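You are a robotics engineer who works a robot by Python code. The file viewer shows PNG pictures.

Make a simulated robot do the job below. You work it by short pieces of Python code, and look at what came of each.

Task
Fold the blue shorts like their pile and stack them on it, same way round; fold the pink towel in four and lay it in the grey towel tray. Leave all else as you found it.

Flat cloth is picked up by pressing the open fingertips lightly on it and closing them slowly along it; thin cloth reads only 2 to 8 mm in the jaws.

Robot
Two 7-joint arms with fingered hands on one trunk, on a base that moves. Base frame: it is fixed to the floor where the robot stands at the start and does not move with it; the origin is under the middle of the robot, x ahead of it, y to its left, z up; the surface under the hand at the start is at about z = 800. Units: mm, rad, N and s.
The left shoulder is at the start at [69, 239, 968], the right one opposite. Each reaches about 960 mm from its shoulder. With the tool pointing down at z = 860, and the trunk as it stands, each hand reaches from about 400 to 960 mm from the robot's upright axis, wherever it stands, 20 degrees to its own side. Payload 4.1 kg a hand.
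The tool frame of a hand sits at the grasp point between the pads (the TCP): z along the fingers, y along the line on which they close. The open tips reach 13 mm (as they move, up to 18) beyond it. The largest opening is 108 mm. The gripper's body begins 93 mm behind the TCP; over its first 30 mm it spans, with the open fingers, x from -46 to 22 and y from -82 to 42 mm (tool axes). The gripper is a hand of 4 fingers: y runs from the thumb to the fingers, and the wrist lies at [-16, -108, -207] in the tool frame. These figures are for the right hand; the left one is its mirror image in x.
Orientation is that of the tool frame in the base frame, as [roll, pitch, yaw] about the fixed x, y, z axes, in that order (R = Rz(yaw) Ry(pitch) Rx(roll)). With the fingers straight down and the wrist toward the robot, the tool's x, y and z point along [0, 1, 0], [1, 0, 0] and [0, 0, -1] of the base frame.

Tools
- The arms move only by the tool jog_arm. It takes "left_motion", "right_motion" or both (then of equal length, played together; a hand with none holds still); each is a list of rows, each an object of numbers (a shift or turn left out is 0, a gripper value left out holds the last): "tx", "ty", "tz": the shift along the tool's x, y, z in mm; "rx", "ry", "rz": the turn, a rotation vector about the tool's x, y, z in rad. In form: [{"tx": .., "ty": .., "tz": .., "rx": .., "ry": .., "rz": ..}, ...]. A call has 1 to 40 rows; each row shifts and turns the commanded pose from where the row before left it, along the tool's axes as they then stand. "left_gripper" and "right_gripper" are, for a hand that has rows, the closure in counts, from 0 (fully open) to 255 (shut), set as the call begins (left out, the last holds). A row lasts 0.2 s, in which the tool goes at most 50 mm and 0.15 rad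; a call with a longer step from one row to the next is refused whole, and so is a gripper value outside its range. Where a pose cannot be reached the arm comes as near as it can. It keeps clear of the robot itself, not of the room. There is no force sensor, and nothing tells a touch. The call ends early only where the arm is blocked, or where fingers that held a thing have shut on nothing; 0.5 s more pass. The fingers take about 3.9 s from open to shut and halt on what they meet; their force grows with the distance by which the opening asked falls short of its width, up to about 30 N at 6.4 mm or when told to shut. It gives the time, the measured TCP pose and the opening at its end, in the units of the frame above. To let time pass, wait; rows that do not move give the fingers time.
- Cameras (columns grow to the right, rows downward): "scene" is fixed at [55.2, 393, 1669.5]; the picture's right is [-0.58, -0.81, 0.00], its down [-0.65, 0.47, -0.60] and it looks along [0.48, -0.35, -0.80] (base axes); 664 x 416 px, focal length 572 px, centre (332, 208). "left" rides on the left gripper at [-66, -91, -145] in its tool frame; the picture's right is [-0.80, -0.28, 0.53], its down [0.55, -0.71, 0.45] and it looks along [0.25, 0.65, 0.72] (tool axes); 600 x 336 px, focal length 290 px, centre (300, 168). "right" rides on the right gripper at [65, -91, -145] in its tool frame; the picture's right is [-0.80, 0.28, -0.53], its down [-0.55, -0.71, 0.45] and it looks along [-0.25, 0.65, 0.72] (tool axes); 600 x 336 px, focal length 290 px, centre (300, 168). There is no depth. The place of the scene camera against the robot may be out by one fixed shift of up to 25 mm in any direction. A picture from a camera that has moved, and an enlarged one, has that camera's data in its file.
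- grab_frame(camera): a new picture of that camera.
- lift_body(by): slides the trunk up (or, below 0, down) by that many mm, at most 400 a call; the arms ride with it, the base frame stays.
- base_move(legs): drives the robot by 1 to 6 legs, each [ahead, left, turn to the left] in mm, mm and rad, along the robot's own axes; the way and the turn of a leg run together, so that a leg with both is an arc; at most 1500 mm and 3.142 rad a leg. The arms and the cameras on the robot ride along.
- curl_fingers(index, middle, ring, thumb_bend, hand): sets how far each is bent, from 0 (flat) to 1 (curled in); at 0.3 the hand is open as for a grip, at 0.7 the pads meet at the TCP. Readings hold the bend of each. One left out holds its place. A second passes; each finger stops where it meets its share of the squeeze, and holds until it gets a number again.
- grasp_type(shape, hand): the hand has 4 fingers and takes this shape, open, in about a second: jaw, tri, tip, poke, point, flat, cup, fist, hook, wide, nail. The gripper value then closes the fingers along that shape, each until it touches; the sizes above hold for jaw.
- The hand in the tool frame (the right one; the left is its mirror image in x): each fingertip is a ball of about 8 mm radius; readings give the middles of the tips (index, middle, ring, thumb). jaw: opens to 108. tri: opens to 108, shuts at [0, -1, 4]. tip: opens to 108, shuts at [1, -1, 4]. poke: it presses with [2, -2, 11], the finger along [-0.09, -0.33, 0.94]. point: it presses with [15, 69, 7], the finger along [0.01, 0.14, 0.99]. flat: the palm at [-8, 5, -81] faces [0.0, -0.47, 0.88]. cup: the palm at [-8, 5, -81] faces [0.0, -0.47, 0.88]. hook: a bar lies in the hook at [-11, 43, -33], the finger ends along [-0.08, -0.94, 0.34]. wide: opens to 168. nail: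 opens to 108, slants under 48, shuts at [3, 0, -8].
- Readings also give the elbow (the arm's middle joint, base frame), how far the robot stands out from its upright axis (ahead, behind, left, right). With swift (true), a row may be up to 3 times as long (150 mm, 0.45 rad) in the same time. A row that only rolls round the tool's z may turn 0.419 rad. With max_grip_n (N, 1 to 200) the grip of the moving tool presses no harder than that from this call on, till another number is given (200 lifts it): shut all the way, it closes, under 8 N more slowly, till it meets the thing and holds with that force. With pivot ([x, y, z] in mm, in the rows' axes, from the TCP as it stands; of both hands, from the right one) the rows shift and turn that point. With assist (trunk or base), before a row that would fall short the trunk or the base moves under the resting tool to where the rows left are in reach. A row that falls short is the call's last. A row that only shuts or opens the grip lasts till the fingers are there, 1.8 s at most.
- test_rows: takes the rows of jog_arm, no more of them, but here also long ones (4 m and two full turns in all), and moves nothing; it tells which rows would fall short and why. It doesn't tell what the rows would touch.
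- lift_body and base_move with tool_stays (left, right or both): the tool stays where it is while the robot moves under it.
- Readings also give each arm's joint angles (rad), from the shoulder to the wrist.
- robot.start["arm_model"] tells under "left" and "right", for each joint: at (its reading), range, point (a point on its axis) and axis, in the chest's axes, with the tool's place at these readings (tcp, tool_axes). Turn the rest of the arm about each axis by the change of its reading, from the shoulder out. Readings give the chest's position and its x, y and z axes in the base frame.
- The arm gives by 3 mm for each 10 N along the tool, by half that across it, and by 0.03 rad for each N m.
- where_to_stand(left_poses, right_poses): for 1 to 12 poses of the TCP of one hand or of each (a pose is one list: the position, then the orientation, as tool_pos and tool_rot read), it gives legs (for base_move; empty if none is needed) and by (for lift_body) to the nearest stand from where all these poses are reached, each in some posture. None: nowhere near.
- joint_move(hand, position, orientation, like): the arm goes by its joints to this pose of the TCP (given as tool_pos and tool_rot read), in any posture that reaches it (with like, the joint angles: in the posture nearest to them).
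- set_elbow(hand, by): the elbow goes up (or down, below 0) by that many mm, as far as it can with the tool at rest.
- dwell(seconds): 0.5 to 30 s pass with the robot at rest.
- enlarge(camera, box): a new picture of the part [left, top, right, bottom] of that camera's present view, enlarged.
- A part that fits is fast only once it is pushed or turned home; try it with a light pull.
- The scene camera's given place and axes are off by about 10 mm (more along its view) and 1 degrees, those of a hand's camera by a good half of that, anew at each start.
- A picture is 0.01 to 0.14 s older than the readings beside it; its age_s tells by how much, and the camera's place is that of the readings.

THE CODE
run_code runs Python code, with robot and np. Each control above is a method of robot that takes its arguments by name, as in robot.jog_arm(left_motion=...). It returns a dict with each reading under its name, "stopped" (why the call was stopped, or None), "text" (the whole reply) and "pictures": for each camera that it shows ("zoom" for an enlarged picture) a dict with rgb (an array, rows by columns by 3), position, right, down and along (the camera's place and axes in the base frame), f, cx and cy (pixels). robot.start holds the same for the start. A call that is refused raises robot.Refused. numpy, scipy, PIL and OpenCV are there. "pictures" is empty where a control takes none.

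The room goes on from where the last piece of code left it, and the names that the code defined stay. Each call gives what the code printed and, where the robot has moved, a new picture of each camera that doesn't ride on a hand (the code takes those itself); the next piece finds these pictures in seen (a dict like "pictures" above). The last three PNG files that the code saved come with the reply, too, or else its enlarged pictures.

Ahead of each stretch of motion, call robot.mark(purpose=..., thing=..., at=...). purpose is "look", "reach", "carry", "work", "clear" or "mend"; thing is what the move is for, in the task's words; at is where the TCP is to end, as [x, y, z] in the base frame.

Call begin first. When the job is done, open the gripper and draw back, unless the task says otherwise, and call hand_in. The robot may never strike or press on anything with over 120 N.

Request:
begin()

```text
The code runs in /workdir/runs/start0.
time: 0.0
left_tool_pos: [427.0, 520.7, 984.2]
left_tool_rot: [-3.142, 0.0, 1.569]
left_opening: 107.6
left_shape: jaw
left_bend: [0.3, 0.3, 0.3, 0.3]
left_fingertips: [[-8.8, 60.3, 4.0], [10.1, 61.0, 3.5], [28.4, 61.6, 0.6], [6.9, -60.3, 1.9]]
left_joint angles: [-0.04, 1.473, 0.833, 2.197, 1.599, -1.728, 0.55]
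left_elbow: [85.0, 623.0, 954.0]
right_tool_pos: [599.3, 118.7, 993.6]
right_tool_rot: [-3.142, 0.002, 1.571]
right_opening: 107.9
right_shape: jaw
right_bend: [0.3, 0.3, 0.3, 0.3]
right_fingertips: [[8.8, 62.0, 4.6], [-10.3, 62.1, 3.7], [-28.0, 62.0, -0.1], [-7.7, -61.2, 2.3]]
right_joint angles: [1.93, 0.478, -1.134, 1.356, -1.848, 1.646, -1.881]
right_elbow: [443.0, -225.0, 1148.0]
trunk travel left (down, up): [-475.0, 465.0]
robot x, y, heading: [-4.1, -0.7, -0.001]
stands out: [680.0, 290.0, 700.0, 310.0]
chest position: [3.2, 2.3, 968.0]
chest axes: [[1.0, 0.0, -0.0033], [0.0, 1.0, -0.0024], [0.0033, 0.0024, 1.0]]
at 0 s; pictures: scene
```

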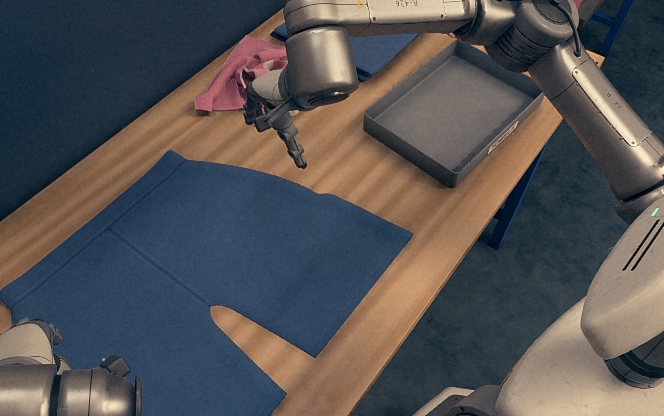

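```python
import pickle, json
from PIL import Image
print(robot.start.keys())
print(robot.start['arm_model'])
def save(p,name,s=1):
    im=Image.fromarray(np.asarray(p['rgb']).astype(np.uint8))
    if s!=1: im=im.resize((int(im.width*s),int(im.height*s)),Image.LANCZOS)
    im.save(name)
P={}
for c in ['scene','left','right']:
    r=robot.grab_frame(camera=c)
    p=r['pictures'][c]; P[c]=p
    print(c,{k:v for k,v in p.items() if k!='rgb'})
    save(p,c+'0.png',2)
```

```text
dict_keys(['stopped', 'text', 'time', 'left_tool_pos', 'left_tool_rot', 'left_opening', 'left_shape', 'left_bend', 'left_fingertips', 'left_joint angles', 'left_elbow', 'right_tool_pos', 'right_tool_rot', 'right_opening', 'right_shape', 'right_bend', 'right_fingertips', 'right_joint angles', 'right_elbow', 'trunk travel left (down, up)', 'robot x, y, heading', 'stands out', 'chest position', 'chest axes', 'pictures', 'arm_model'])
{'left': {'at': [-0.03997, 1.47376, 0.83339, 2.19685, 1.59942, -1.72875, 0.5496], 'range': [[-1.15192, 2.96706], [-0.40143, 2.56563], [-2.56563, 2.56563], [0.03491, 2.51327], [-2.86234, 2.86234], [-2.00713, 2.00713], [-3.00197, 3.00197]], 'point': [[66.8, 163.3, 0.9], [66.0, 236.9, 1.1], [64.2, 351.2, -9.7], [82.1, 620.5, -12.5], [155.2, 592.5, 65.2], [311.1, 531.2, 228.2], [344.5, 531.4, 184.5]], 'axis': [[0.001, -0.9546, -0.2978], [0.9993, 0.0119, -0.0349], [0.0151, -0.9954, 0.0942], [0.7171, -0.0549, -0.6948], [-0.5736, 0.5199, -0.633], [-0.4164, -0.8505, -0.3213], [-0.6065, -0.0034, 0.7951]], 'slides': [False, False, False, False, False, False, False], 'tcp': [420.5, 515.9, 21.8], 'tool_axes': [[0.0013, 1.0, 0.0053], [1.0, -0.0014, 0.0058], [0.0058, 0.0053, -1.0]]}, 'right': {'at': [1.93086, 0.47735, -1.13481, 1.35577, -1.84848, 1.64602, -1.88181], 'range': [[-1.15192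, 2.96706], [-0.40143, 2.56563], [-2.56563, 2.56563], [0.03491, 2.51327], [-2.86234, 2.86234], [-2.00713, 2.00713], [-3.00197, 3.00197]], 'point': [[66.8, -168.0, 0.1], [87.1, -233.0, 28.1], [192.8, -240.7, 72.5], [439.3, -227.6, 181.4], [488.5, -136.1, 218.4], [483.3, 96.9, 236.6], [516.7, 97.1, 192.9]], 'axis': [[-0.001, -0.956, 0.2932], [0.3552, -0.2744, -0.8936], [0.92, -0.0671, 0.3862], [-0.392, -0.1563, 0.9066], [0.1968, 0.9484, 0.2486], [-0.7568, 0.3081, -0.5765], [0.6068, 0.0032, -0.7948]], 'slides': [False, False, False, False, False, False, False], 'tcp': [592.8, 113.9, 30.4], 'tool_axes': [[-0.0003, 1.0, 0.0039], [1.0, 0.0002, 0.0063], [0.0063, 0.0039, -1.0]]}}
scene {'position': array([  55.2,  393. , 1669.5]), 'right': array([-0.5829, -0.8125,  0.    ]), 'down': array([-0.6521,  0.4678, -0.5966]), 'along': array([ 0.4848, -0.3478, -0.8025]), 'f': 571.5, 'cx': 332.0, 'cy': 208.0, 'age_s': 0.043}
left {'position': array([ 336.4,  455.2, 1129.4]), 'right': array([-0.2835, -0.7976, -0.5323]), 'down': array([-0.7064,  0.5491, -0.4466]), 'along': array([ 0.6486,  0.2493, -0.7192]), 'f': 290.2, 'cx': 300.0, 'cy': 168.0, 'age_s': 0.022}
right {'position': array([ 507.9,  184.8, 1137.4]), 'right': array([ 0.2848, -0.7968,  0.5328]), 'down': array([-0.7052, -0.5507, -0.4466]), 'along': array([ 0.6493, -0.2486, -0.7188]), 'f': 290.2, 'cx': 300.0, 'cy': 168.0, 'age_s': 0.047}
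at 0 s; pictures: scene0.png, left0.png, right0.png
```

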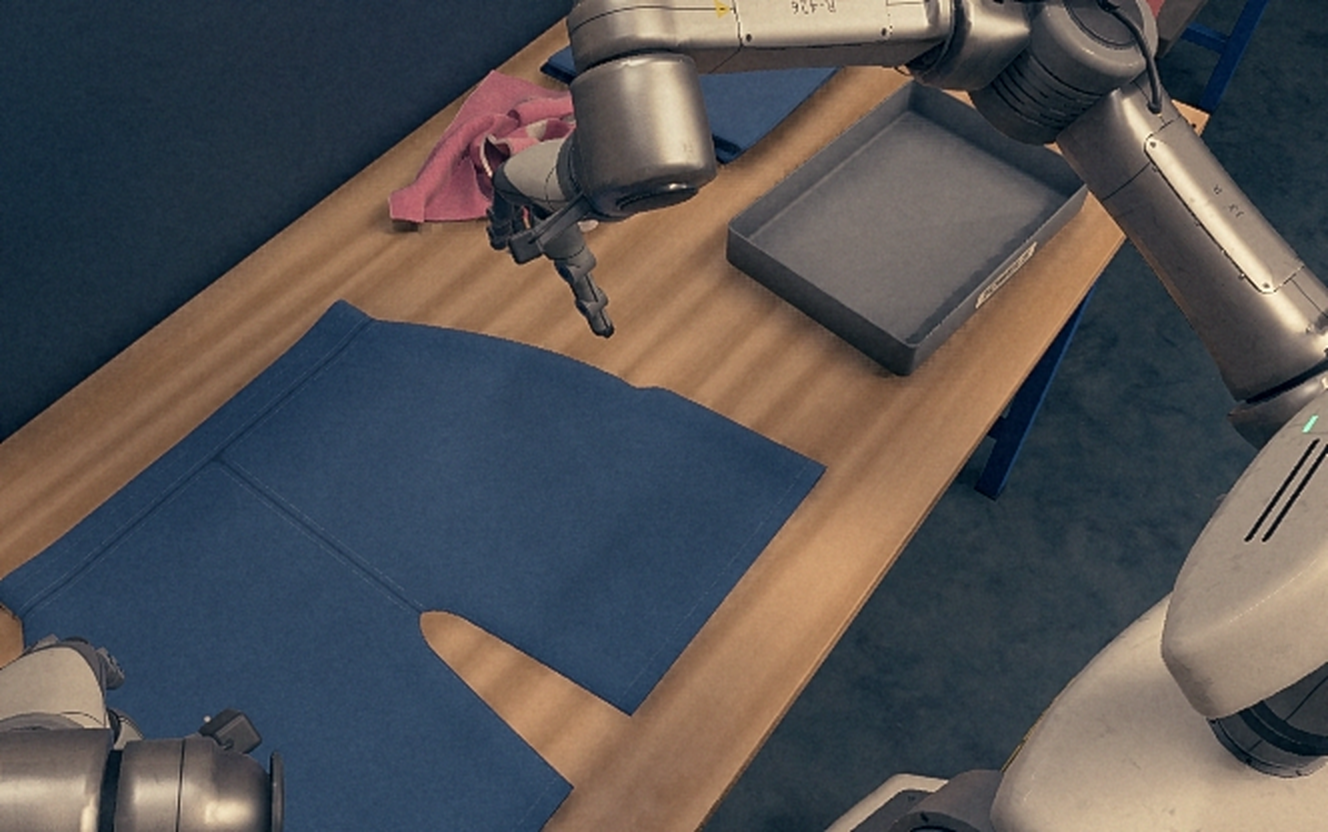

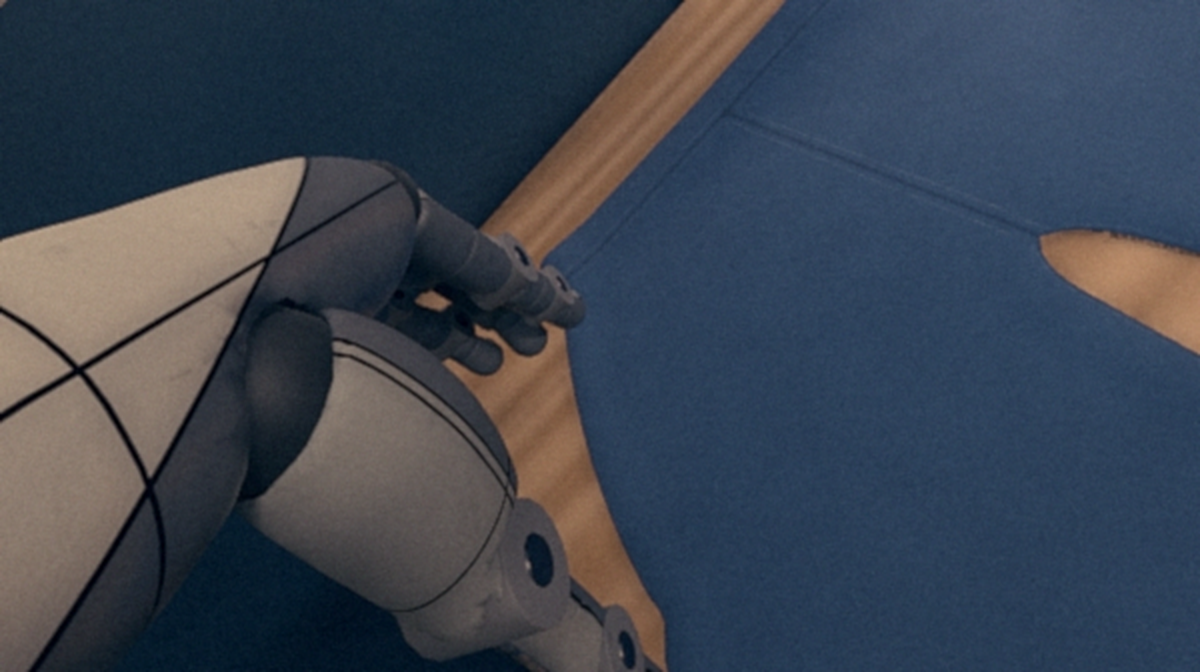

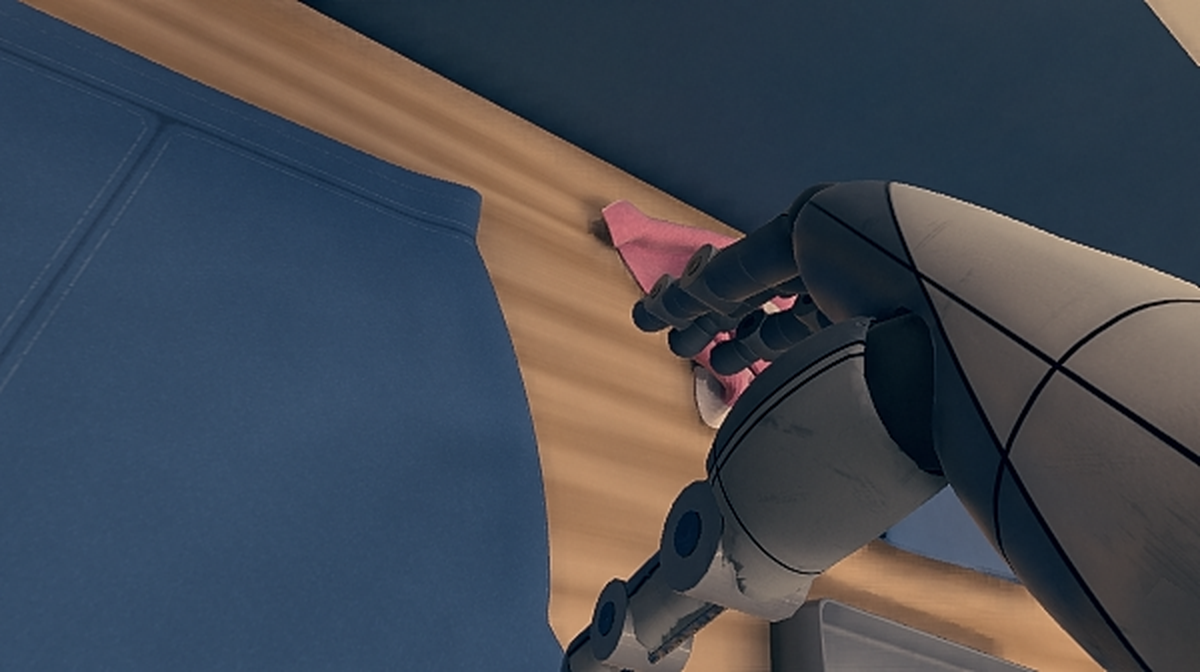

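```python
import cv2
from scipy.spatial.transform import Rotation as Rot
def ray(p,u,v):
    d=np.array(p['along'])+np.array(p['right'])*(u-p['cx'])/p['f']+np.array(p['down'])*(v-p['cy'])/p['f']
    return np.array(p['position'],float),d
def bp(p,u,v,z=800):
    o,d=ray(p,u,v); return o+d*(z-o[2])/d[2]
def proj(p,X):
    X=np.asarray(X,float)-np.array(p['position'])
    a=X@np.array(p['along'])
    return np.stack([p['cx']+p['f']*(X@np.array(p['right']))/a,p['cy']+p['f']*(X@np.array(p['down']))/a],-1)
def ortho(p,name=None,z=800,xr=(200,1100),yr=(-700,800),s=1.0,grid=True,gain=1.3):
    xs=np.arange(xr[1],xr[0],-1/s); ys=np.arange(yr[1],yr[0],-1/s)
    Y,X=np.meshgrid(ys,xs)
    W=np.stack([X,Y,np.full_like(X,z)],-1)
    uv=proj(p,W).astype(np.float32)
    a=(W-np.array(p['position']))@np.array(p['along'])
    uv[a<=0]=-100
    im=cv2.remap(np.asarray(p['rgb']).astype(np.uint8),uv[...,0]-0.5,uv[...,1]-0.5,cv2.INTER_CUBIC)
    im=np.clip(im.astype(float)*gain,0,255).astype(np.uint8)
    if grid:
        ov=im.copy()
        st=100 if s<2 else 50
        for x in range(int(np.ceil(xr[0]/st))*st,xr[1]+1,st):
            r=int((xr[1]-x)*s); cv2.line(ov,(0,r),(im.shape[1],r),(255,255,255),1)
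        for y in range(int(np.ceil(yr[0]/st))*st,yr[1]+1,st):
            c=int((yr[1]-y)*s); cv2.line(ov,(c,0),(c,im.shape[0]),(255,255,255),1)
        im=cv2.addWeighted(im,0.8,ov,0.2,0)
        for x in range(int(np.ceil(xr[0]/st))*st,xr[1]+1,st):
            r=int((xr[1]-x)*s); cv2.putText(im,str(x),(2,r-2),0,0.4,(255,255,0),1)
        for y in range(int(np.ceil(yr[0]/st))*st,yr[1]+1,st):
            c=int((yr[1]-y)*s); cv2.putText(im,str(y),(c+2,12),0,0.4,(255,255,0),1)
    if name: Image.fromarray(im).save(name)
    return im
ortho(P['scene'],'o_s.png',yr=(-900,800),s=0.9)
ortho(P['left'],'o_l.png',yr=(-900,800),s=0.9)
ortho(P['right'],'o_r.png',yr=(-900,800),s=0.9)
```

```text
at 0 s; pictures: o_s.png, o_l.png, o_r.png
```

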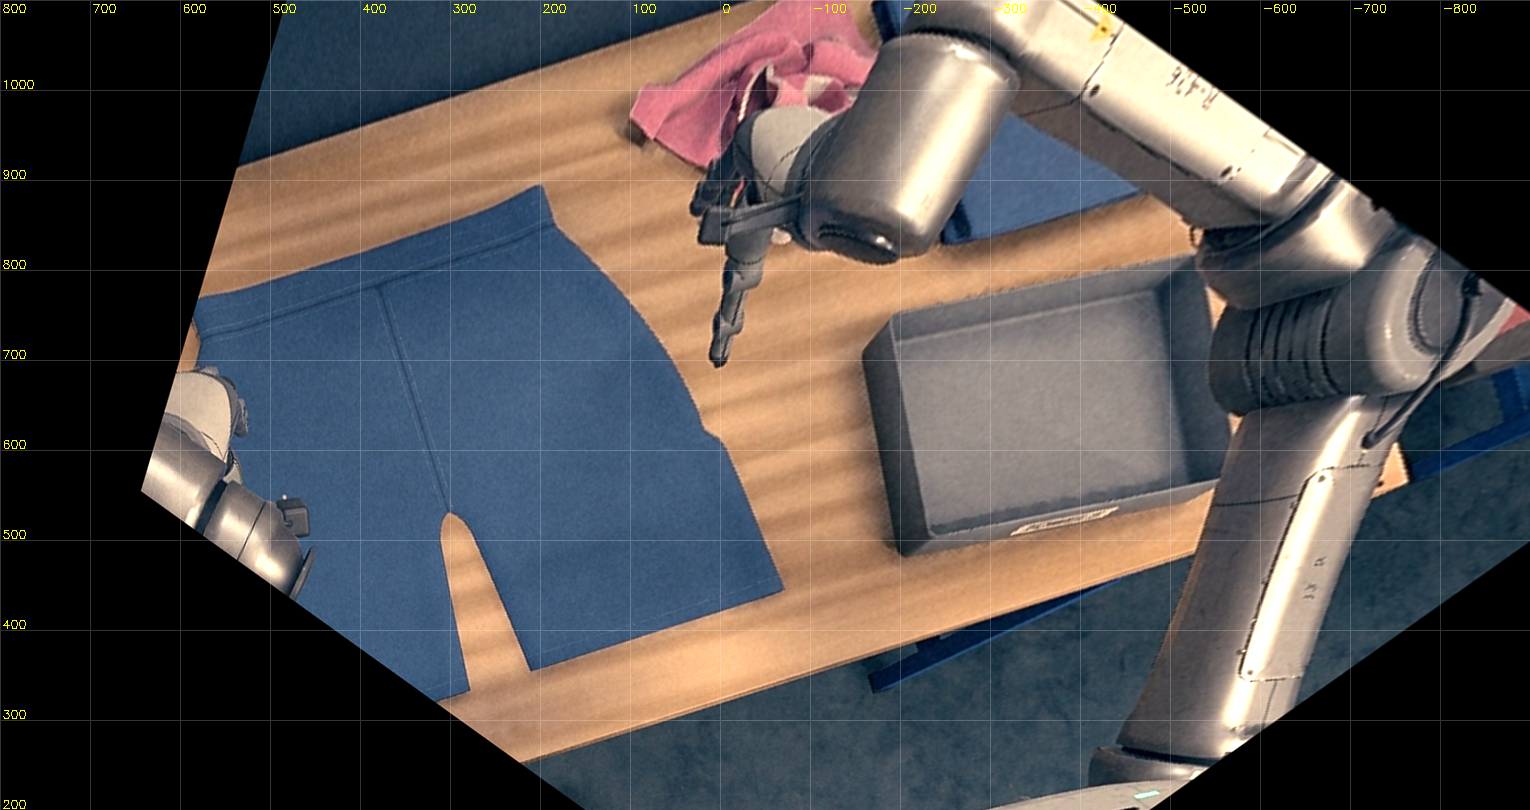

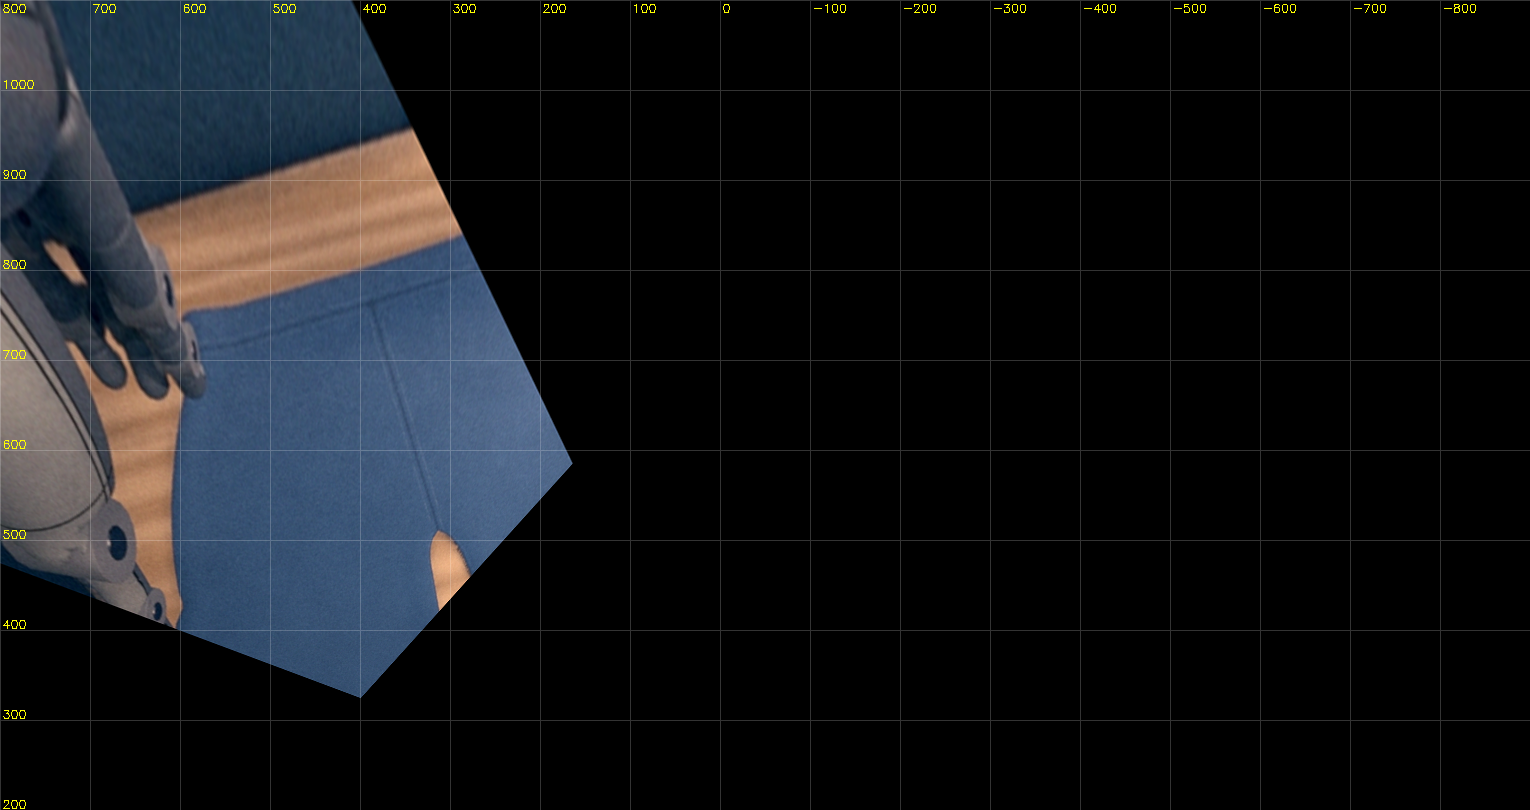

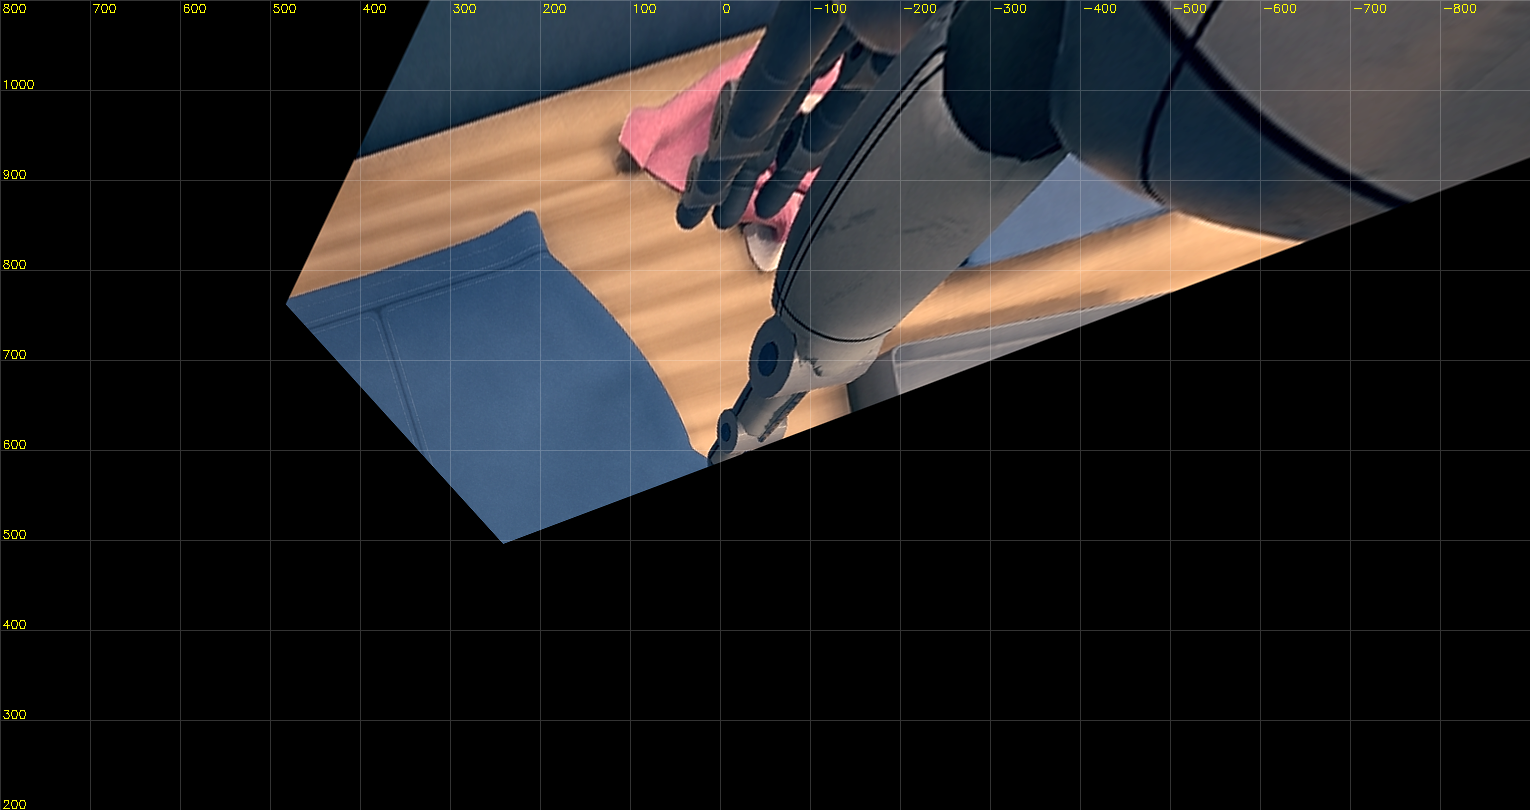

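```python
def zoom(cam,box,name,gain=1.4):
    r=robot.enlarge(camera=cam,box=box)
    p=r['pictures']['zoom']
    im=np.clip(np.asarray(p['rgb']).astype(float)*gain,0,255).astype(np.uint8)
    Image.fromarray(im).save(name)
    return p
z1=zoom('scene',[180,0,440,140],'z1.png')
z2=zoom('scene',[440,0,664,200],'z2.png')
z3=zoom('scene',[0,130,420,416],'z3.png')
print(z1['rgb'].shape,{k:v for k,v in z1.items() if k!='rgb'})
```

```text
(416, 664, 3) {'position': array([  55.2,  393. , 1669.5]), 'right': array([-0.5829, -0.8125,  0.    ]), 'down': array([-0.6521,  0.4678, -0.5966]), 'along': array([ 0.4848, -0.3478, -0.8025]), 'f': 1459.5, 'cx': 388.2, 'cy': 531.2, 'age_s': 0.043}
at 0 s; pictures: z1.png, z2.png, z3.png
```

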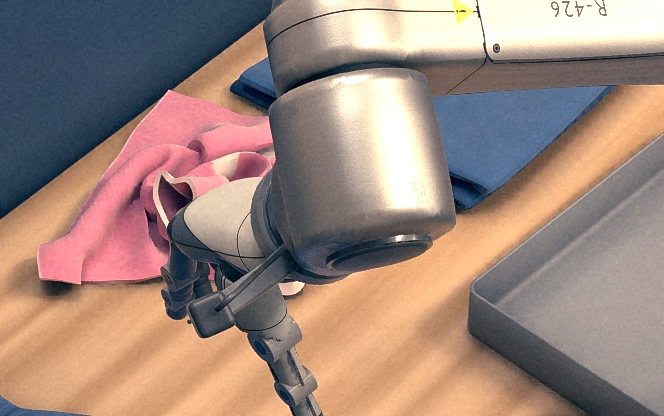

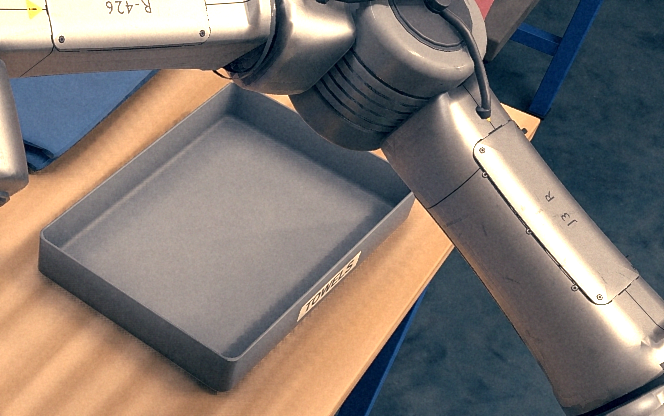

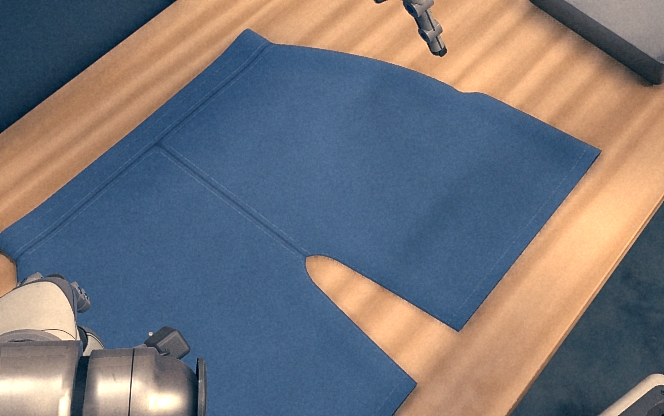

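```python
def tri(*obs):
    A=np.zeros((3,3));b=np.zeros(3);L=[]
    for p,u,v in obs:
        o,d=ray(p,u,v); d=d/np.linalg.norm(d); M=np.eye(3)-np.outer(d,d); A+=M;b+=M@o;L.append((o,M))
    X=np.linalg.solve(A,b)
    return X.round(1),[round(float(np.linalg.norm(M@(X-o))),1) for o,M in L]
S,L_,R_=P['scene'],P['left'],P['right']
print('junction LR',tri((L_,729/2,113/2),(R_,162/2,124/2)))
print('junction',bp(S,219/2,460/2),bp(L_,729/2,113/2),bp(R_,162/2,124/2))
print('crotch',bp(S,421/2,612/2),bp(L_,1041/2,236/2))
print('waistR',bp(S,343/2,298/2),bp(R_,478/2,188/2))
print('notchR',bp(S,637/2,387/2),bp(R_,549/2,617/2))
a=bp(S,697/2,831/2);b=bp(S,1125/2,238/2);print(a,b,np.degrees(np.arctan2(a[0]-b[0],a[1]-b[1])))
a=bp(S,0,441/2);b=bp(S,563/2,22/2);print(a,b,np.degrees(np.arctan2(a[0]-b[0],a[1]-b[1])))
a=bp(R_,302/2,0);b=bp(R_,740/2,232/2);print(a,b,np.degrees(np.arctan2(a[0]-b[0],a[1]-b[1])))
a=bp(L_,482/2,229/2);b=bp(L_,686/2,0);print(a,b,np.degrees(np.arctan2(a[0]-b[0],a[1]-b[1])))
# robot fingertips in the scene picture
st=robot.start
def Rof(rpy): return Rot.from_euler('xyz',rpy).as_matrix()
for h in ['left','right']:
    R=Rof(st[h+'_tool_rot']);t=np.array(st[h+'_tool_pos'])
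    print(h,[ (proj(S,t+R@np.array(f))*2).round(1) for f in st[h+'_fingertips']])
    print(h,[ (proj(P[h],t+R@np.array(f))*2).round(1) for f in st[h+'_fingertips']])
```

```text
junction LR (array([758. , 384.8, 797.3]), [4.0, 4.0])
junction [778.46358131 378.81745405 800.        ] [760.32030086 386.46808949 800.        ] [751.66624658 379.91520078 800.        ]
crotch [532.71405446 301.85464741 800.        ] [511.02793137 313.16248195 800.        ]
waistR [895.25979327 195.94550986 800.        ] [869.93536414 212.71481411 800.        ]
notchR [624.05039637  17.00589879 800.        ] [605.09982751  31.80904126 800.        ]
[252.46381922 221.15900846 800.        ] [ 485.61028684 -523.99568708  800.        ] -17.374030579613464
[917.88800061 536.32864593 800.        ] [1163.97232643 -244.00653953  800.        ] -17.503044482119467
[926.91308114 405.18242781 800.        ] [1066.22078976  -41.42211218  800.        ] -17.32407439390755
[857.60353673 648.50402588 800.        ] [956.41501385 341.17532255 800.        ] -17.823493511174977
left [array([111.9, 709.2]), array([ 81.6, 724.8]), array([ 50. , 738.9]), array([156.7, 886.5])]
left [array([577.5, 312.5]), array([537.7, 337.9]), array([496.8, 359.1]), array([648.1, 676.1])]
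right [array([495.3, 276.9]), array([515.2, 266.1]), array([533.2, 253.9]), array([595.7, 361. ])]
right [array([627.1, 308.8]), array([667.2, 335.2]), array([708.1, 355.9]), array([557.7, 679.4])]
at 0 s; pictures: none, as the robot has not moved
```

```python
from scipy.spatial.transform import Slerp
from scipy.interpolate import CubicSpline, PchipInterpolator
TH=np.radians(17.5)
U=np.array([np.cos(TH),np.sin(TH),0]);V=np.array([-np.sin(TH),np.cos(TH),0]);Z=np.array([0,0,1.])
def T(u,v,z): return U*u+V*v+Z*z
def toT(X): X=np.asarray(X,float); return np.stack([X@U,X@V,X@Z],-1)
R0=np.array([[0,1,0],[1,0,0],[0,0,-1.]])
def Rd(yaw=0,pitch=0,roll=0):
    # yaw (deg) against table frame; pitch>0: finger tips lean toward tool +y (away from wrist); roll>0: tips lean toward tool +x
    return Rot.from_euler('z',TH+np.radians(yaw)).as_matrix()@R0@Rot.from_euler('x',-np.radians(pitch)).as_matrix()@Rot.from_euler('y',np.radians(roll)).as_matrix()
last=dict(robot.start)
CMD={h:(np.array(last[h+'_tool_pos'],float),Rof(last[h+'_tool_rot'])) for h in ['left','right']}
def sync(*hs):
    for h in hs or ['left','right']: CMD[h]=(np.array(last[h+'_tool_pos'],float),Rof(last[h+'_tool_rot']))
def dense(h,wps,smooth=True):
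    ps=[CMD[h][0]];Rs=[CMD[h][1]]
    for w in wps:
        ps.append(np.array(w[0],float)); Rs.append(Rs[-1] if w[1] is None else w[1])
    return np.array(ps),Rot.from_matrix(np.array(Rs))
def plan(paths,step=40,astep=0.12,smooth=True,ease=True,n=None):
    # paths: {hand:[(pos,R),...]} all with equal number of way points, played together
    D={h:dense(h,w) for h,w in paths.items()}
    k=len(next(iter(D.values()))[0])
    seg=np.zeros(k-1)
    for h,(ps,Rs) in D.items():
        assert len(ps)==k
        seg=np.maximum(seg,np.maximum(np.linalg.norm(np.diff(ps,axis=0),axis=1)/step,(Rs[:-1].inv()*Rs[1:]).magnitude()/astep))
    seg=np.maximum(seg,1e-3); t=np.r_[0,np.cumsum(seg)]
    N=n or max(1,int(np.ceil(t[-1]+(1.0 if ease else 0))))
    while True:
        w=np.ones(N)
        if ease and N>=4: w[0]=w[-1]=0.5
        s=np.r_[0,np.cumsum(w)]/w.sum()*t[-1]; s[-1]=t[-1]
        out={};ok=True
        for h,(ps,Rs) in D.items():
            pp=PchipInterpolator(t,ps)(s) if (smooth and k>2) else np.stack([np.interp(s,t,ps[:,i]) for i in range(3)],1)
            RR=Slerp(t,Rs)(s)
            if np.linalg.norm(np.diff(pp,axis=0),axis=1).max()>49.5 or (RR[:-1].inv()*RR[1:]).magnitude().max()>0.148: ok=False
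            out[h]=(pp,RR.as_matrix())
        if ok: return out
        N+=1
def rows_of(pp,RR):
    rows=[]
    for i in range(len(pp)-1):
        d=RR[i].T@(pp[i+1]-pp[i]); r=Rot.from_matrix(RR[i].T@RR[i+1]).as_rotvec()
        rows.append(dict(tx=float(d[0]),ty=float(d[1]),tz=float(d[2]),rx=float(r[0]),ry=float(r[1]),rz=float(r[2])))
    return rows
def rep(r):
    global last
    last={**last,**{k:v for k,v in r.items()}}
    print('t',r.get('time'),'stopped:',r.get('stopped'),'base',r.get('robot x, y, heading'),'chest z',r.get('chest position'))
    for h in ['left','right']:
        p=np.array(last[h+'_tool_pos']); e=p-CMD[h][0]
        ae=Rot.from_matrix(Rof(last[h+'_tool_rot']).T@CMD[h][1]).magnitude()
        print(' ',h,'T',toT(p).round(1),'err',toT(e).round(1),round(ae,3),'open',last[h+'_opening'],'elbowT',toT(last[h+'_elbow']).round(),'q',np.round(last[h+'_joint angles'],2))
def test(paths,**kw):
    o=plan(paths,**kw)
    r=robot.test_rows(**{h+'_motion':rows_of(*o[h]) for h in o})
    print('rows',len(next(iter(o.values()))[0])-1,r['text'])
    return r
def go(paths,grip=None,extra=None,**kw):
    o=plan(paths,**kw)
    rows={h:rows_of(*o[h]) for h in o}
    N=len(next(iter(rows.values())))
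    for i in range(0,N,40):
        a={h+'_motion':rows[h][i:i+40] for h in o}
        if grip and i==0:
            for h,g in grip.items(): a[h+'_gripper']=g
        if extra: a.update(extra)
        r=robot.jog_arm(**a)
        j=min(i+40,N)
        for h in o: CMD[h]=(o[h][0][j],o[h][1][j])
        rep(r)
        if r['stopped']:
            print(r['text']); break
    return r
def campose(h,pos,R):
    sx=1 if h=='right' else -1
    p0=P[h];R_s=Rof(robot.start[h+'_tool_rot']);t_s=np.array(robot.start[h+'_tool_pos'])
    M=R@R_s.T
    return dict(position=pos+M@(p0['position']-t_s),right=M@p0['right'],down=M@p0['down'],along=M@p0['along'],f=p0['f'],cx=300,cy=168)
pile=[[810,-240,815],[1065,-160,815],[1165,-480,815],[910,-560,815]]
print(toT(pile).round()); print(proj(S,pile).round())
for pos,R in [(T(560,-740,1000),Rd(0)),(T(600,-760,1000),Rd(20)),(T(520,-700,1050),Rd(10)),(T(520,-700,1050),Rd(-10)),(T(600,-720,1020),Rd(0,-10))]:
    print(pos.round(),proj(campose('right',pos,R),pile).round().tolist())
r=test({'right':[(T(520,-700,1030),Rd(0))]})
```

```text
[[ 700. -472.  815.]
 [ 968. -473.  815.]
 [ 967. -808.  815.]
 [ 699. -808.  815.]]
[[365.  83.]
 [274.  38.]
 [355. -25.]
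 [442.  11.]]
[ 757. -537. 1000.] [[68.0, 59.0], [190.0, -11.0], [336.0, 104.0], [298.0, 208.0]]
[ 801. -544. 1000.] [[124.0, 56.0], [256.0, 28.0], [368.0, 158.0], [291.0, 250.0]]
[ 706. -511. 1050.] [[159.0, 91.0], [252.0, 39.0], [363.0, 144.0], [319.0, 231.0]]
[ 706. -511. 1050.] [[78.0, 93.0], [165.0, 1.0], [314.0, 94.0], [296.0, 194.0]]
[ 789. -506. 1020.] [[81.0, 72.0], [205.0, -26.0], [358.0, 99.0], [308.0, 218.0]]
rows 18 right hand would fall short: row 14, 15, 16, 17, 18 (row 14: joint 7 at its end (1 is at the shoulder); short by 28.0 mm and 0.017 rad; another posture of the arm reaches the last pose; with assist the robot looks for a place from which the rows are in reach)
right fingertips at the last pose, as now bent (base frame): [[761.0, -485.0, 1026.0], [768.0, -503.0, 1026.0], [773.0, -520.0, 1030.0], [649.0, -537.0, 1027.0]]
at 0 s; pictures: scene
```

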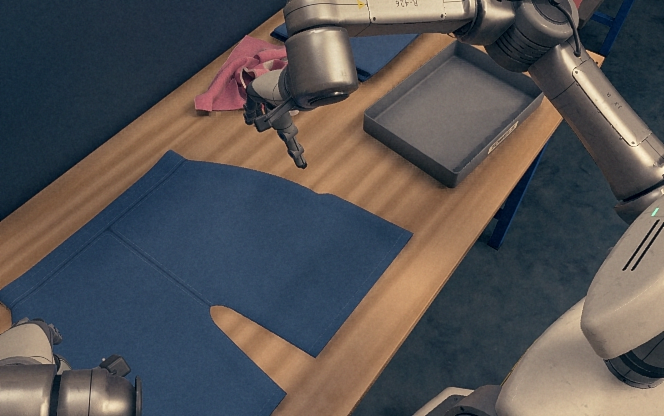

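```python
AM=robot.start['arm_model']
def fk(h,q,chest=None,axes=None,full=False):
    m=AM[h]; R=np.eye(3); t=np.zeros(3); pts=[];axs=[]
    for i in range(7):
        p=R@np.array(m['point'][i])+t; a=R@np.array(m['axis'][i]); a/=np.linalg.norm(a)
        pts.append(p);axs.append(a)
        Q=Rot.from_rotvec(a*(q[i]-m['at'][i])).as_matrix()
        R=Q@R; t=Q@(t-p)+p
    tcp=R@np.array(m['tcp'])+t; Rt=R@np.array(m['tool_axes']).T
    c=np.array(last['chest position'] if chest is None else chest,float); A=np.array(last['chest axes']).T if axes is None else axes
    if full: return c+A@tcp,A@Rt,np.array(pts)@A.T+c,np.array(axs)@A.T
    return c+A@tcp,A@Rt
def ik(h,pos,R,q0,chest=None,axes=None,it=60,center=0.0):
    q=np.array(q0,float); rg=np.array(AM[h]['range'])
    for k in range(it):
        p,Rt,pts,axs=fk(h,q,chest,axes,True)
        e=np.r_[(pos-p)/300,Rot.from_matrix(R@Rt.T).as_rotvec()]
        J=np.vstack([np.cross(axs,p-pts).T/300,axs.T])
        if np.linalg.norm(e)<1e-3 and (center==0 or k>8): break
        Ji=J.T@np.linalg.inv(J@J.T+1e-3*np.eye(6))
        dq=Ji@e
        if center:
            x=(q-rg.mean(1))/(rg[:,1]-rg[:,0])*2
            dq+=(np.eye(7)-Ji@J)@(-center*x**5)
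        dq*=min(1,0.3/np.abs(dq).max())
        q=np.clip(q+dq,rg[:,0]+0.02,rg[:,1]-0.02)
    p,Rt=fk(h,q,chest,axes)
    return q,np.linalg.norm(p-pos),Rot.from_matrix(R@Rt.T).magnitude()
for h in ['left','right']:
    print(fk(h,last[h+'_joint angles'],full=True)[0],last[h+'_tool_pos'])
    print(fk(h,last[h+'_joint angles'],full=True)[2].round())
def follow(h,wps,q=None,chest=None,axes=None,center=0.1,pr=True):
    o=plan({h:wps})[h]; q=np.array(last[h+'_joint angles']) if q is None else q
    for p,R in zip(*o):
        q,e,a=ik(h,p,R,q,chest,axes,center=center)
        if pr: print(toT(p).round(),q.round(2),round(e),round(a,2),toT(fk(h,q,chest,axes,True)[2][3]).round())
    return q
follow('right',[(T(520,-700,1030),Rd(0))])
for pos,R in [(T(520,-620,1030),Rd(-20)),(T(450,-700,1050),Rd(-10)),(T(500,-560,1050),Rd(-30)),(T(600,-600,1050),Rd(-30))]:
    print(pos.round(),proj(campose('right',pos,R),pile).round().tolist())
    r=test({'right':[(pos,R)]})
```

```text
[423.93100218 518.20289449 986.92515667] [427.0, 520.7, 984.2]
[[  70.  166.  968.]
 [  69.  239.  968.]
 [  67.  353.  957.]
 [  85.  623.  953.]
 [ 159.  595. 1031.]
 [ 315.  534. 1194.]
 [ 348.  534. 1150.]]
[596.11904827 116.0861972  996.15482361] [599.3, 118.7, 993.6]
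[[  70. -166.  968.]
 [  90. -231.  996.]
 [ 196. -238. 1040.]
 [ 443. -225. 1148.]
 [ 493. -134. 1185.]
 [ 487.   99. 1203.]
 [ 521.   99. 1159.]]
[607. -67. 994.] [ 1.99  0.49 -1.24  1.34 -1.77  1.57 -1.87] 0 0.0 [ 347. -343. 1167.]
[605. -86. 995.] [ 2.02  0.55 -1.31  1.37 -1.71  1.51 -1.88] 0 0.0 [ 335. -358. 1181.]
[ 600. -123.  997.] [ 2.03  0.65 -1.36  1.44 -1.67  1.45 -1.92] 0 0.0 [ 317. -390. 1189.]
[ 594. -160.  999.] [ 2.02  0.74 -1.4   1.49 -1.64  1.41 -1.98] 0 0.0 [ 298. -421. 1193.]
[ 589. -197. 1001.] [ 2.01  0.83 -1.42  1.53 -1.62  1.37 -2.04] 0 0.0 [ 278. -449. 1193.]
[ 584. -235. 1003.] [ 2.    0.92 -1.43  1.56 -1.6   1.34 -2.12] 0 0.0 [ 258. -476. 1190.]
[ 579. -272. 1005.] [ 1.97  1.   -1.43  1.57 -1.58  1.31 -2.2 ] 0 0.0 [ 237. -500. 1184.]
[ 574. -309. 1008.] [ 1.95  1.08 -1.43  1.58 -1.56  1.29 -2.3 ] 0 0.0 [ 216. -521. 1177.]
[ 569. -346. 1010.] [ 1.92  1.15 -1.42  1.57 -1.54  1.27 -2.4 ] 0 0.0 [ 196. -540. 1169.]
[ 564. -384. 1012.] [ 1.88  1.21 -1.41  1.55 -1.51  1.25 -2.51] 0 0.0 [ 177. -556. 1160.]
[ 558. -421. 1014.] [ 1.84  1.27 -1.38  1.51 -1.49  1.24 -2.62] 0 0.0 [ 160. -569. 1151.]
[ 553. -458. 1016.] [ 1.8   1.31 -1.36  1.47 -1.45  1.24 -2.75] 0 0.0 [ 145. -579. 1141.]
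[ 548. -495. 1018.] [ 1.76  1.35 -1.32  1.41 -1.42  1.24 -2.87] 0 0.0 [ 133. -588. 1132.]
[ 543. -532. 1020.] [ 1.64  1.36 -1.17  1.33 -1.44  1.29 -2.98] 0 0.01 [ 128. -597. 1111.]
[ 538. -570. 1023.] [ 1.52  1.35 -1.    1.24 -1.48  1.36 -2.98] 5 0.13 [ 129. -603. 1089.]
[ 533. -607. 1025.] [ 1.46  1.34 -0.88  1.13 -1.5   1.41 -2.98] 11 0.26 [ 132. -606. 1076.]
[ 528. -644. 1027.] [ 1.44  1.32 -0.83  1.   -1.51  1.44 -2.98] 17 0.4 [ 138. -605. 1071.]
[ 523. -681. 1029.] [ 1.45  1.29 -0.81  0.83 -1.51  1.47 -2.98] 23 0.56 [ 148. -601. 1073.]
[ 520. -700. 1030.] [ 1.48  1.27 -0.81  0.72 -1.51  1.49 -2.98] 27 0.65 [ 156. -597. 1077.]
[ 682. -435. 1030.] [[109.0, 118.0], [162.0, 1.0], [320.0, 81.0], [326.0, 186.0]]
rows 16 every row is in reach
right fingertips at the last pose, as now bent (base frame): [[743.0, -430.0, 1026.0], [743.0, -449.0, 1026.0], [742.0, -467.0, 1030.0], [620.0, -440.0, 1028.0]]
[ 640. -532. 1050.] [[107.0, 62.0], [180.0, -15.0], [317.0, 75.0], [301.0, 162.0]]
rows 18 right hand would fall short: row 15, 16, 17, 18 (row 15: joint 7 at its end (1 is at the shoulder); short by 5.0 mm and 0.0 rad; another posture of the arm reaches the last pose; with assist the robot looks for a place from which the rows are in reach)
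right fingertips at the last pose, as now bent (base frame): [[698.0, -517.0, 1046.0], [701.0, -535.0, 1046.0], [704.0, -553.0, 1050.0], [579.0, -548.0, 1048.0]]
[ 645. -384. 1050.] [[131.0, 133.0], [147.0, 5.0], [305.0, 66.0], [327.0, 166.0]]
rows 14 every row is in reach
right fingertips at the last pose, as now bent (base frame): [[706.0, -389.0, 1046.0], [703.0, -408.0, 1046.0], [699.0, -426.0, 1050.0], [583.0, -379.0, 1048.0]]
[ 753. -392. 1050.] [[81.0, 201.0], [113.0, 36.0], [298.0, 94.0], [320.0, 213.0]]
rows 15 every row is in reach
right fingertips at the last pose, as now bent (base frame): [[813.0, -397.0, 1046.0], [810.0, -416.0, 1046.0], [806.0, -434.0, 1050.0], [691.0, -387.0, 1048.0]]
at 0 s; pictures: scene
```

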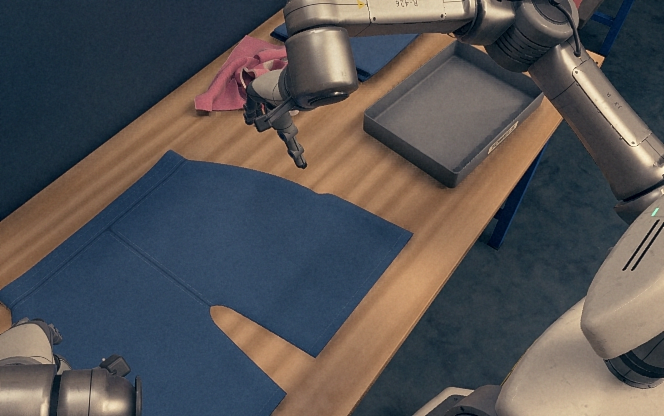

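```python
tgt=T(570,-600,1030)
robot.mark(purpose='look',thing='pile of shorts',at=tgt.round().tolist())
r=go({'right':[(tgt,Rd(-22))]},step=45)
def grab(c,name=None,s=2,gain=1.3):
    p=robot.grab_frame(camera=c)['pictures'][c]
    p['st']={k:last[k] for k in last if k.startswith(('left_','right_'))}
    if name:
        im=Image.fromarray(np.clip(np.asarray(p['rgb']).astype(float)*gain,0,255).astype(np.uint8))
        im.resize((int(im.width*s),int(im.height*s)),Image.LANCZOS).save(name)
    return p
R1=grab('right','r1.png');S1=grab('scene')
z1=zoom('scene',[260,0,440,113],'z1.png',1.7)
z2=zoom('scene',[180,20,340,120],'z2.png',1.3)
```

```text
t 3.8 stopped: None base [-4.1, -0.7, -0.001] chest z [3.0, 0.5, 968.0]
  left T [563.4 367.6 984.1] err [-0.4 -0.6 -0.1] 0.002 open 107.6 elbowT [268. 569. 952.] q [-0.04  1.47  0.83  2.19  1.6  -1.73  0.55]
  right T [ 568.9 -600.7 1030.6] err [-1.1 -0.7  0.6] 0.002 open 107.9 elbowT [ 157. -589. 1101.] q [ 1.6   1.28 -1.03  1.13 -1.68  1.41 -2.85]
at 4 s; pictures: scene, r1.png, z1.png, z2.png
```

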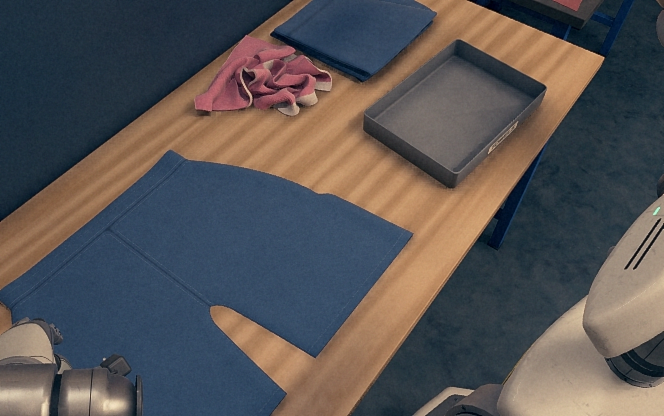

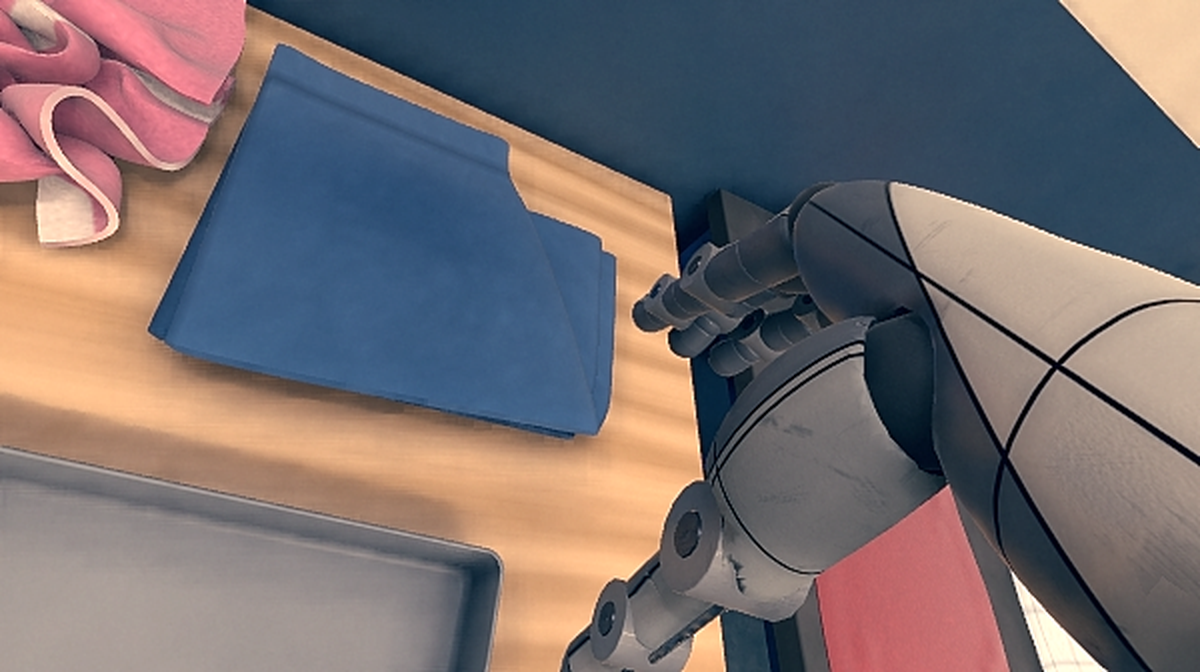

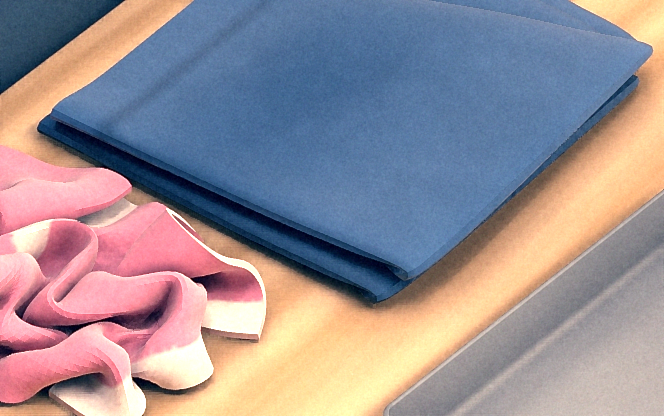

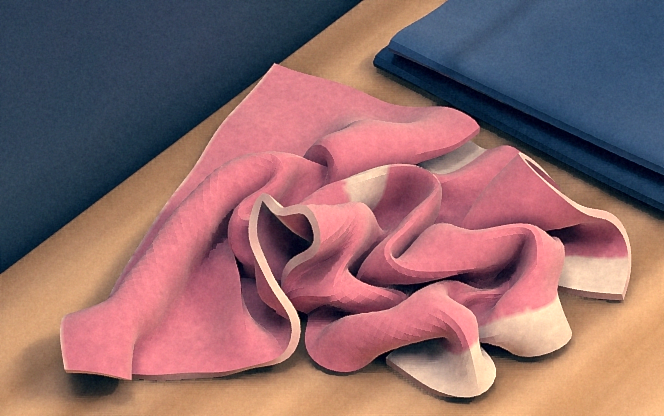

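```python
def orthoT(p,name=None,z=800,ur=(250,1100),vr=(-950,550),s=1.0,grid=True,gain=1.3,marks=None):
    us=ur[1]-(np.arange(int((ur[1]-ur[0])*s))+.5)/s; vs=vr[1]-(np.arange(int((vr[1]-vr[0])*s))+.5)/s
    Vv,Uu=np.meshgrid(vs,us)
    W=Uu[...,None]*U+Vv[...,None]*V+z*Z
    uv=proj(p,W).astype(np.float32)
    a=(W-np.array(p['position']))@np.array(p['along'])
    uv[a<=0]=-100
    im=cv2.remap(np.asarray(p['rgb']).astype(np.uint8),uv[...,0]-0.5,uv[...,1]-0.5,cv2.INTER_CUBIC)
    im=np.clip(im.astype(float)*gain,0,255).astype(np.uint8)
    if grid:
        ov=im.copy(); st=100 if s<1.4 else 50
        xs=range(int(np.ceil(ur[0]/st))*st,ur[1]+1,st); ys=range(int(np.ceil(vr[0]/st))*st,vr[1]+1,st)
        for x in xs: r=int((ur[1]-x)*s); cv2.line(ov,(0,r),(im.shape[1],r),(255,255,255),1)
        for y in ys: c=int((vr[1]-y)*s); cv2.line(ov,(c,0),(c,im.shape[0]),(255,255,255),1)
        im=cv2.addWeighted(im,0.8,ov,0.2,0)
        for x in xs: r=int((ur[1]-x)*s); cv2.putText(im,str(x),(2,r-2),0,0.4,(255,255,0),1)
        for y in ys: c=int((vr[1]-y)*s); cv2.putText(im,str(y),(c+2,12),0,0.4,(255,255,0),1)
    for m in (marks or []): cv2.circle(im,(int((vr[1]-m[1])*s),int((ur[1]-m[0])*s)),4,(0,255,0),1)
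    if name: Image.fromarray(im).save(name)
    return im
orthoT(R1,'o_r.png',z=825,ur=(550,1100),vr=(-950,-250),s=1.6,gain=1.5)
z3=zoom('right',[60,10,330,230],'z3.png',1.6)
save(S1,'s1.png',2)
```

```text
at 4 s; pictures: o_r.png, z3.png, s1.png
```

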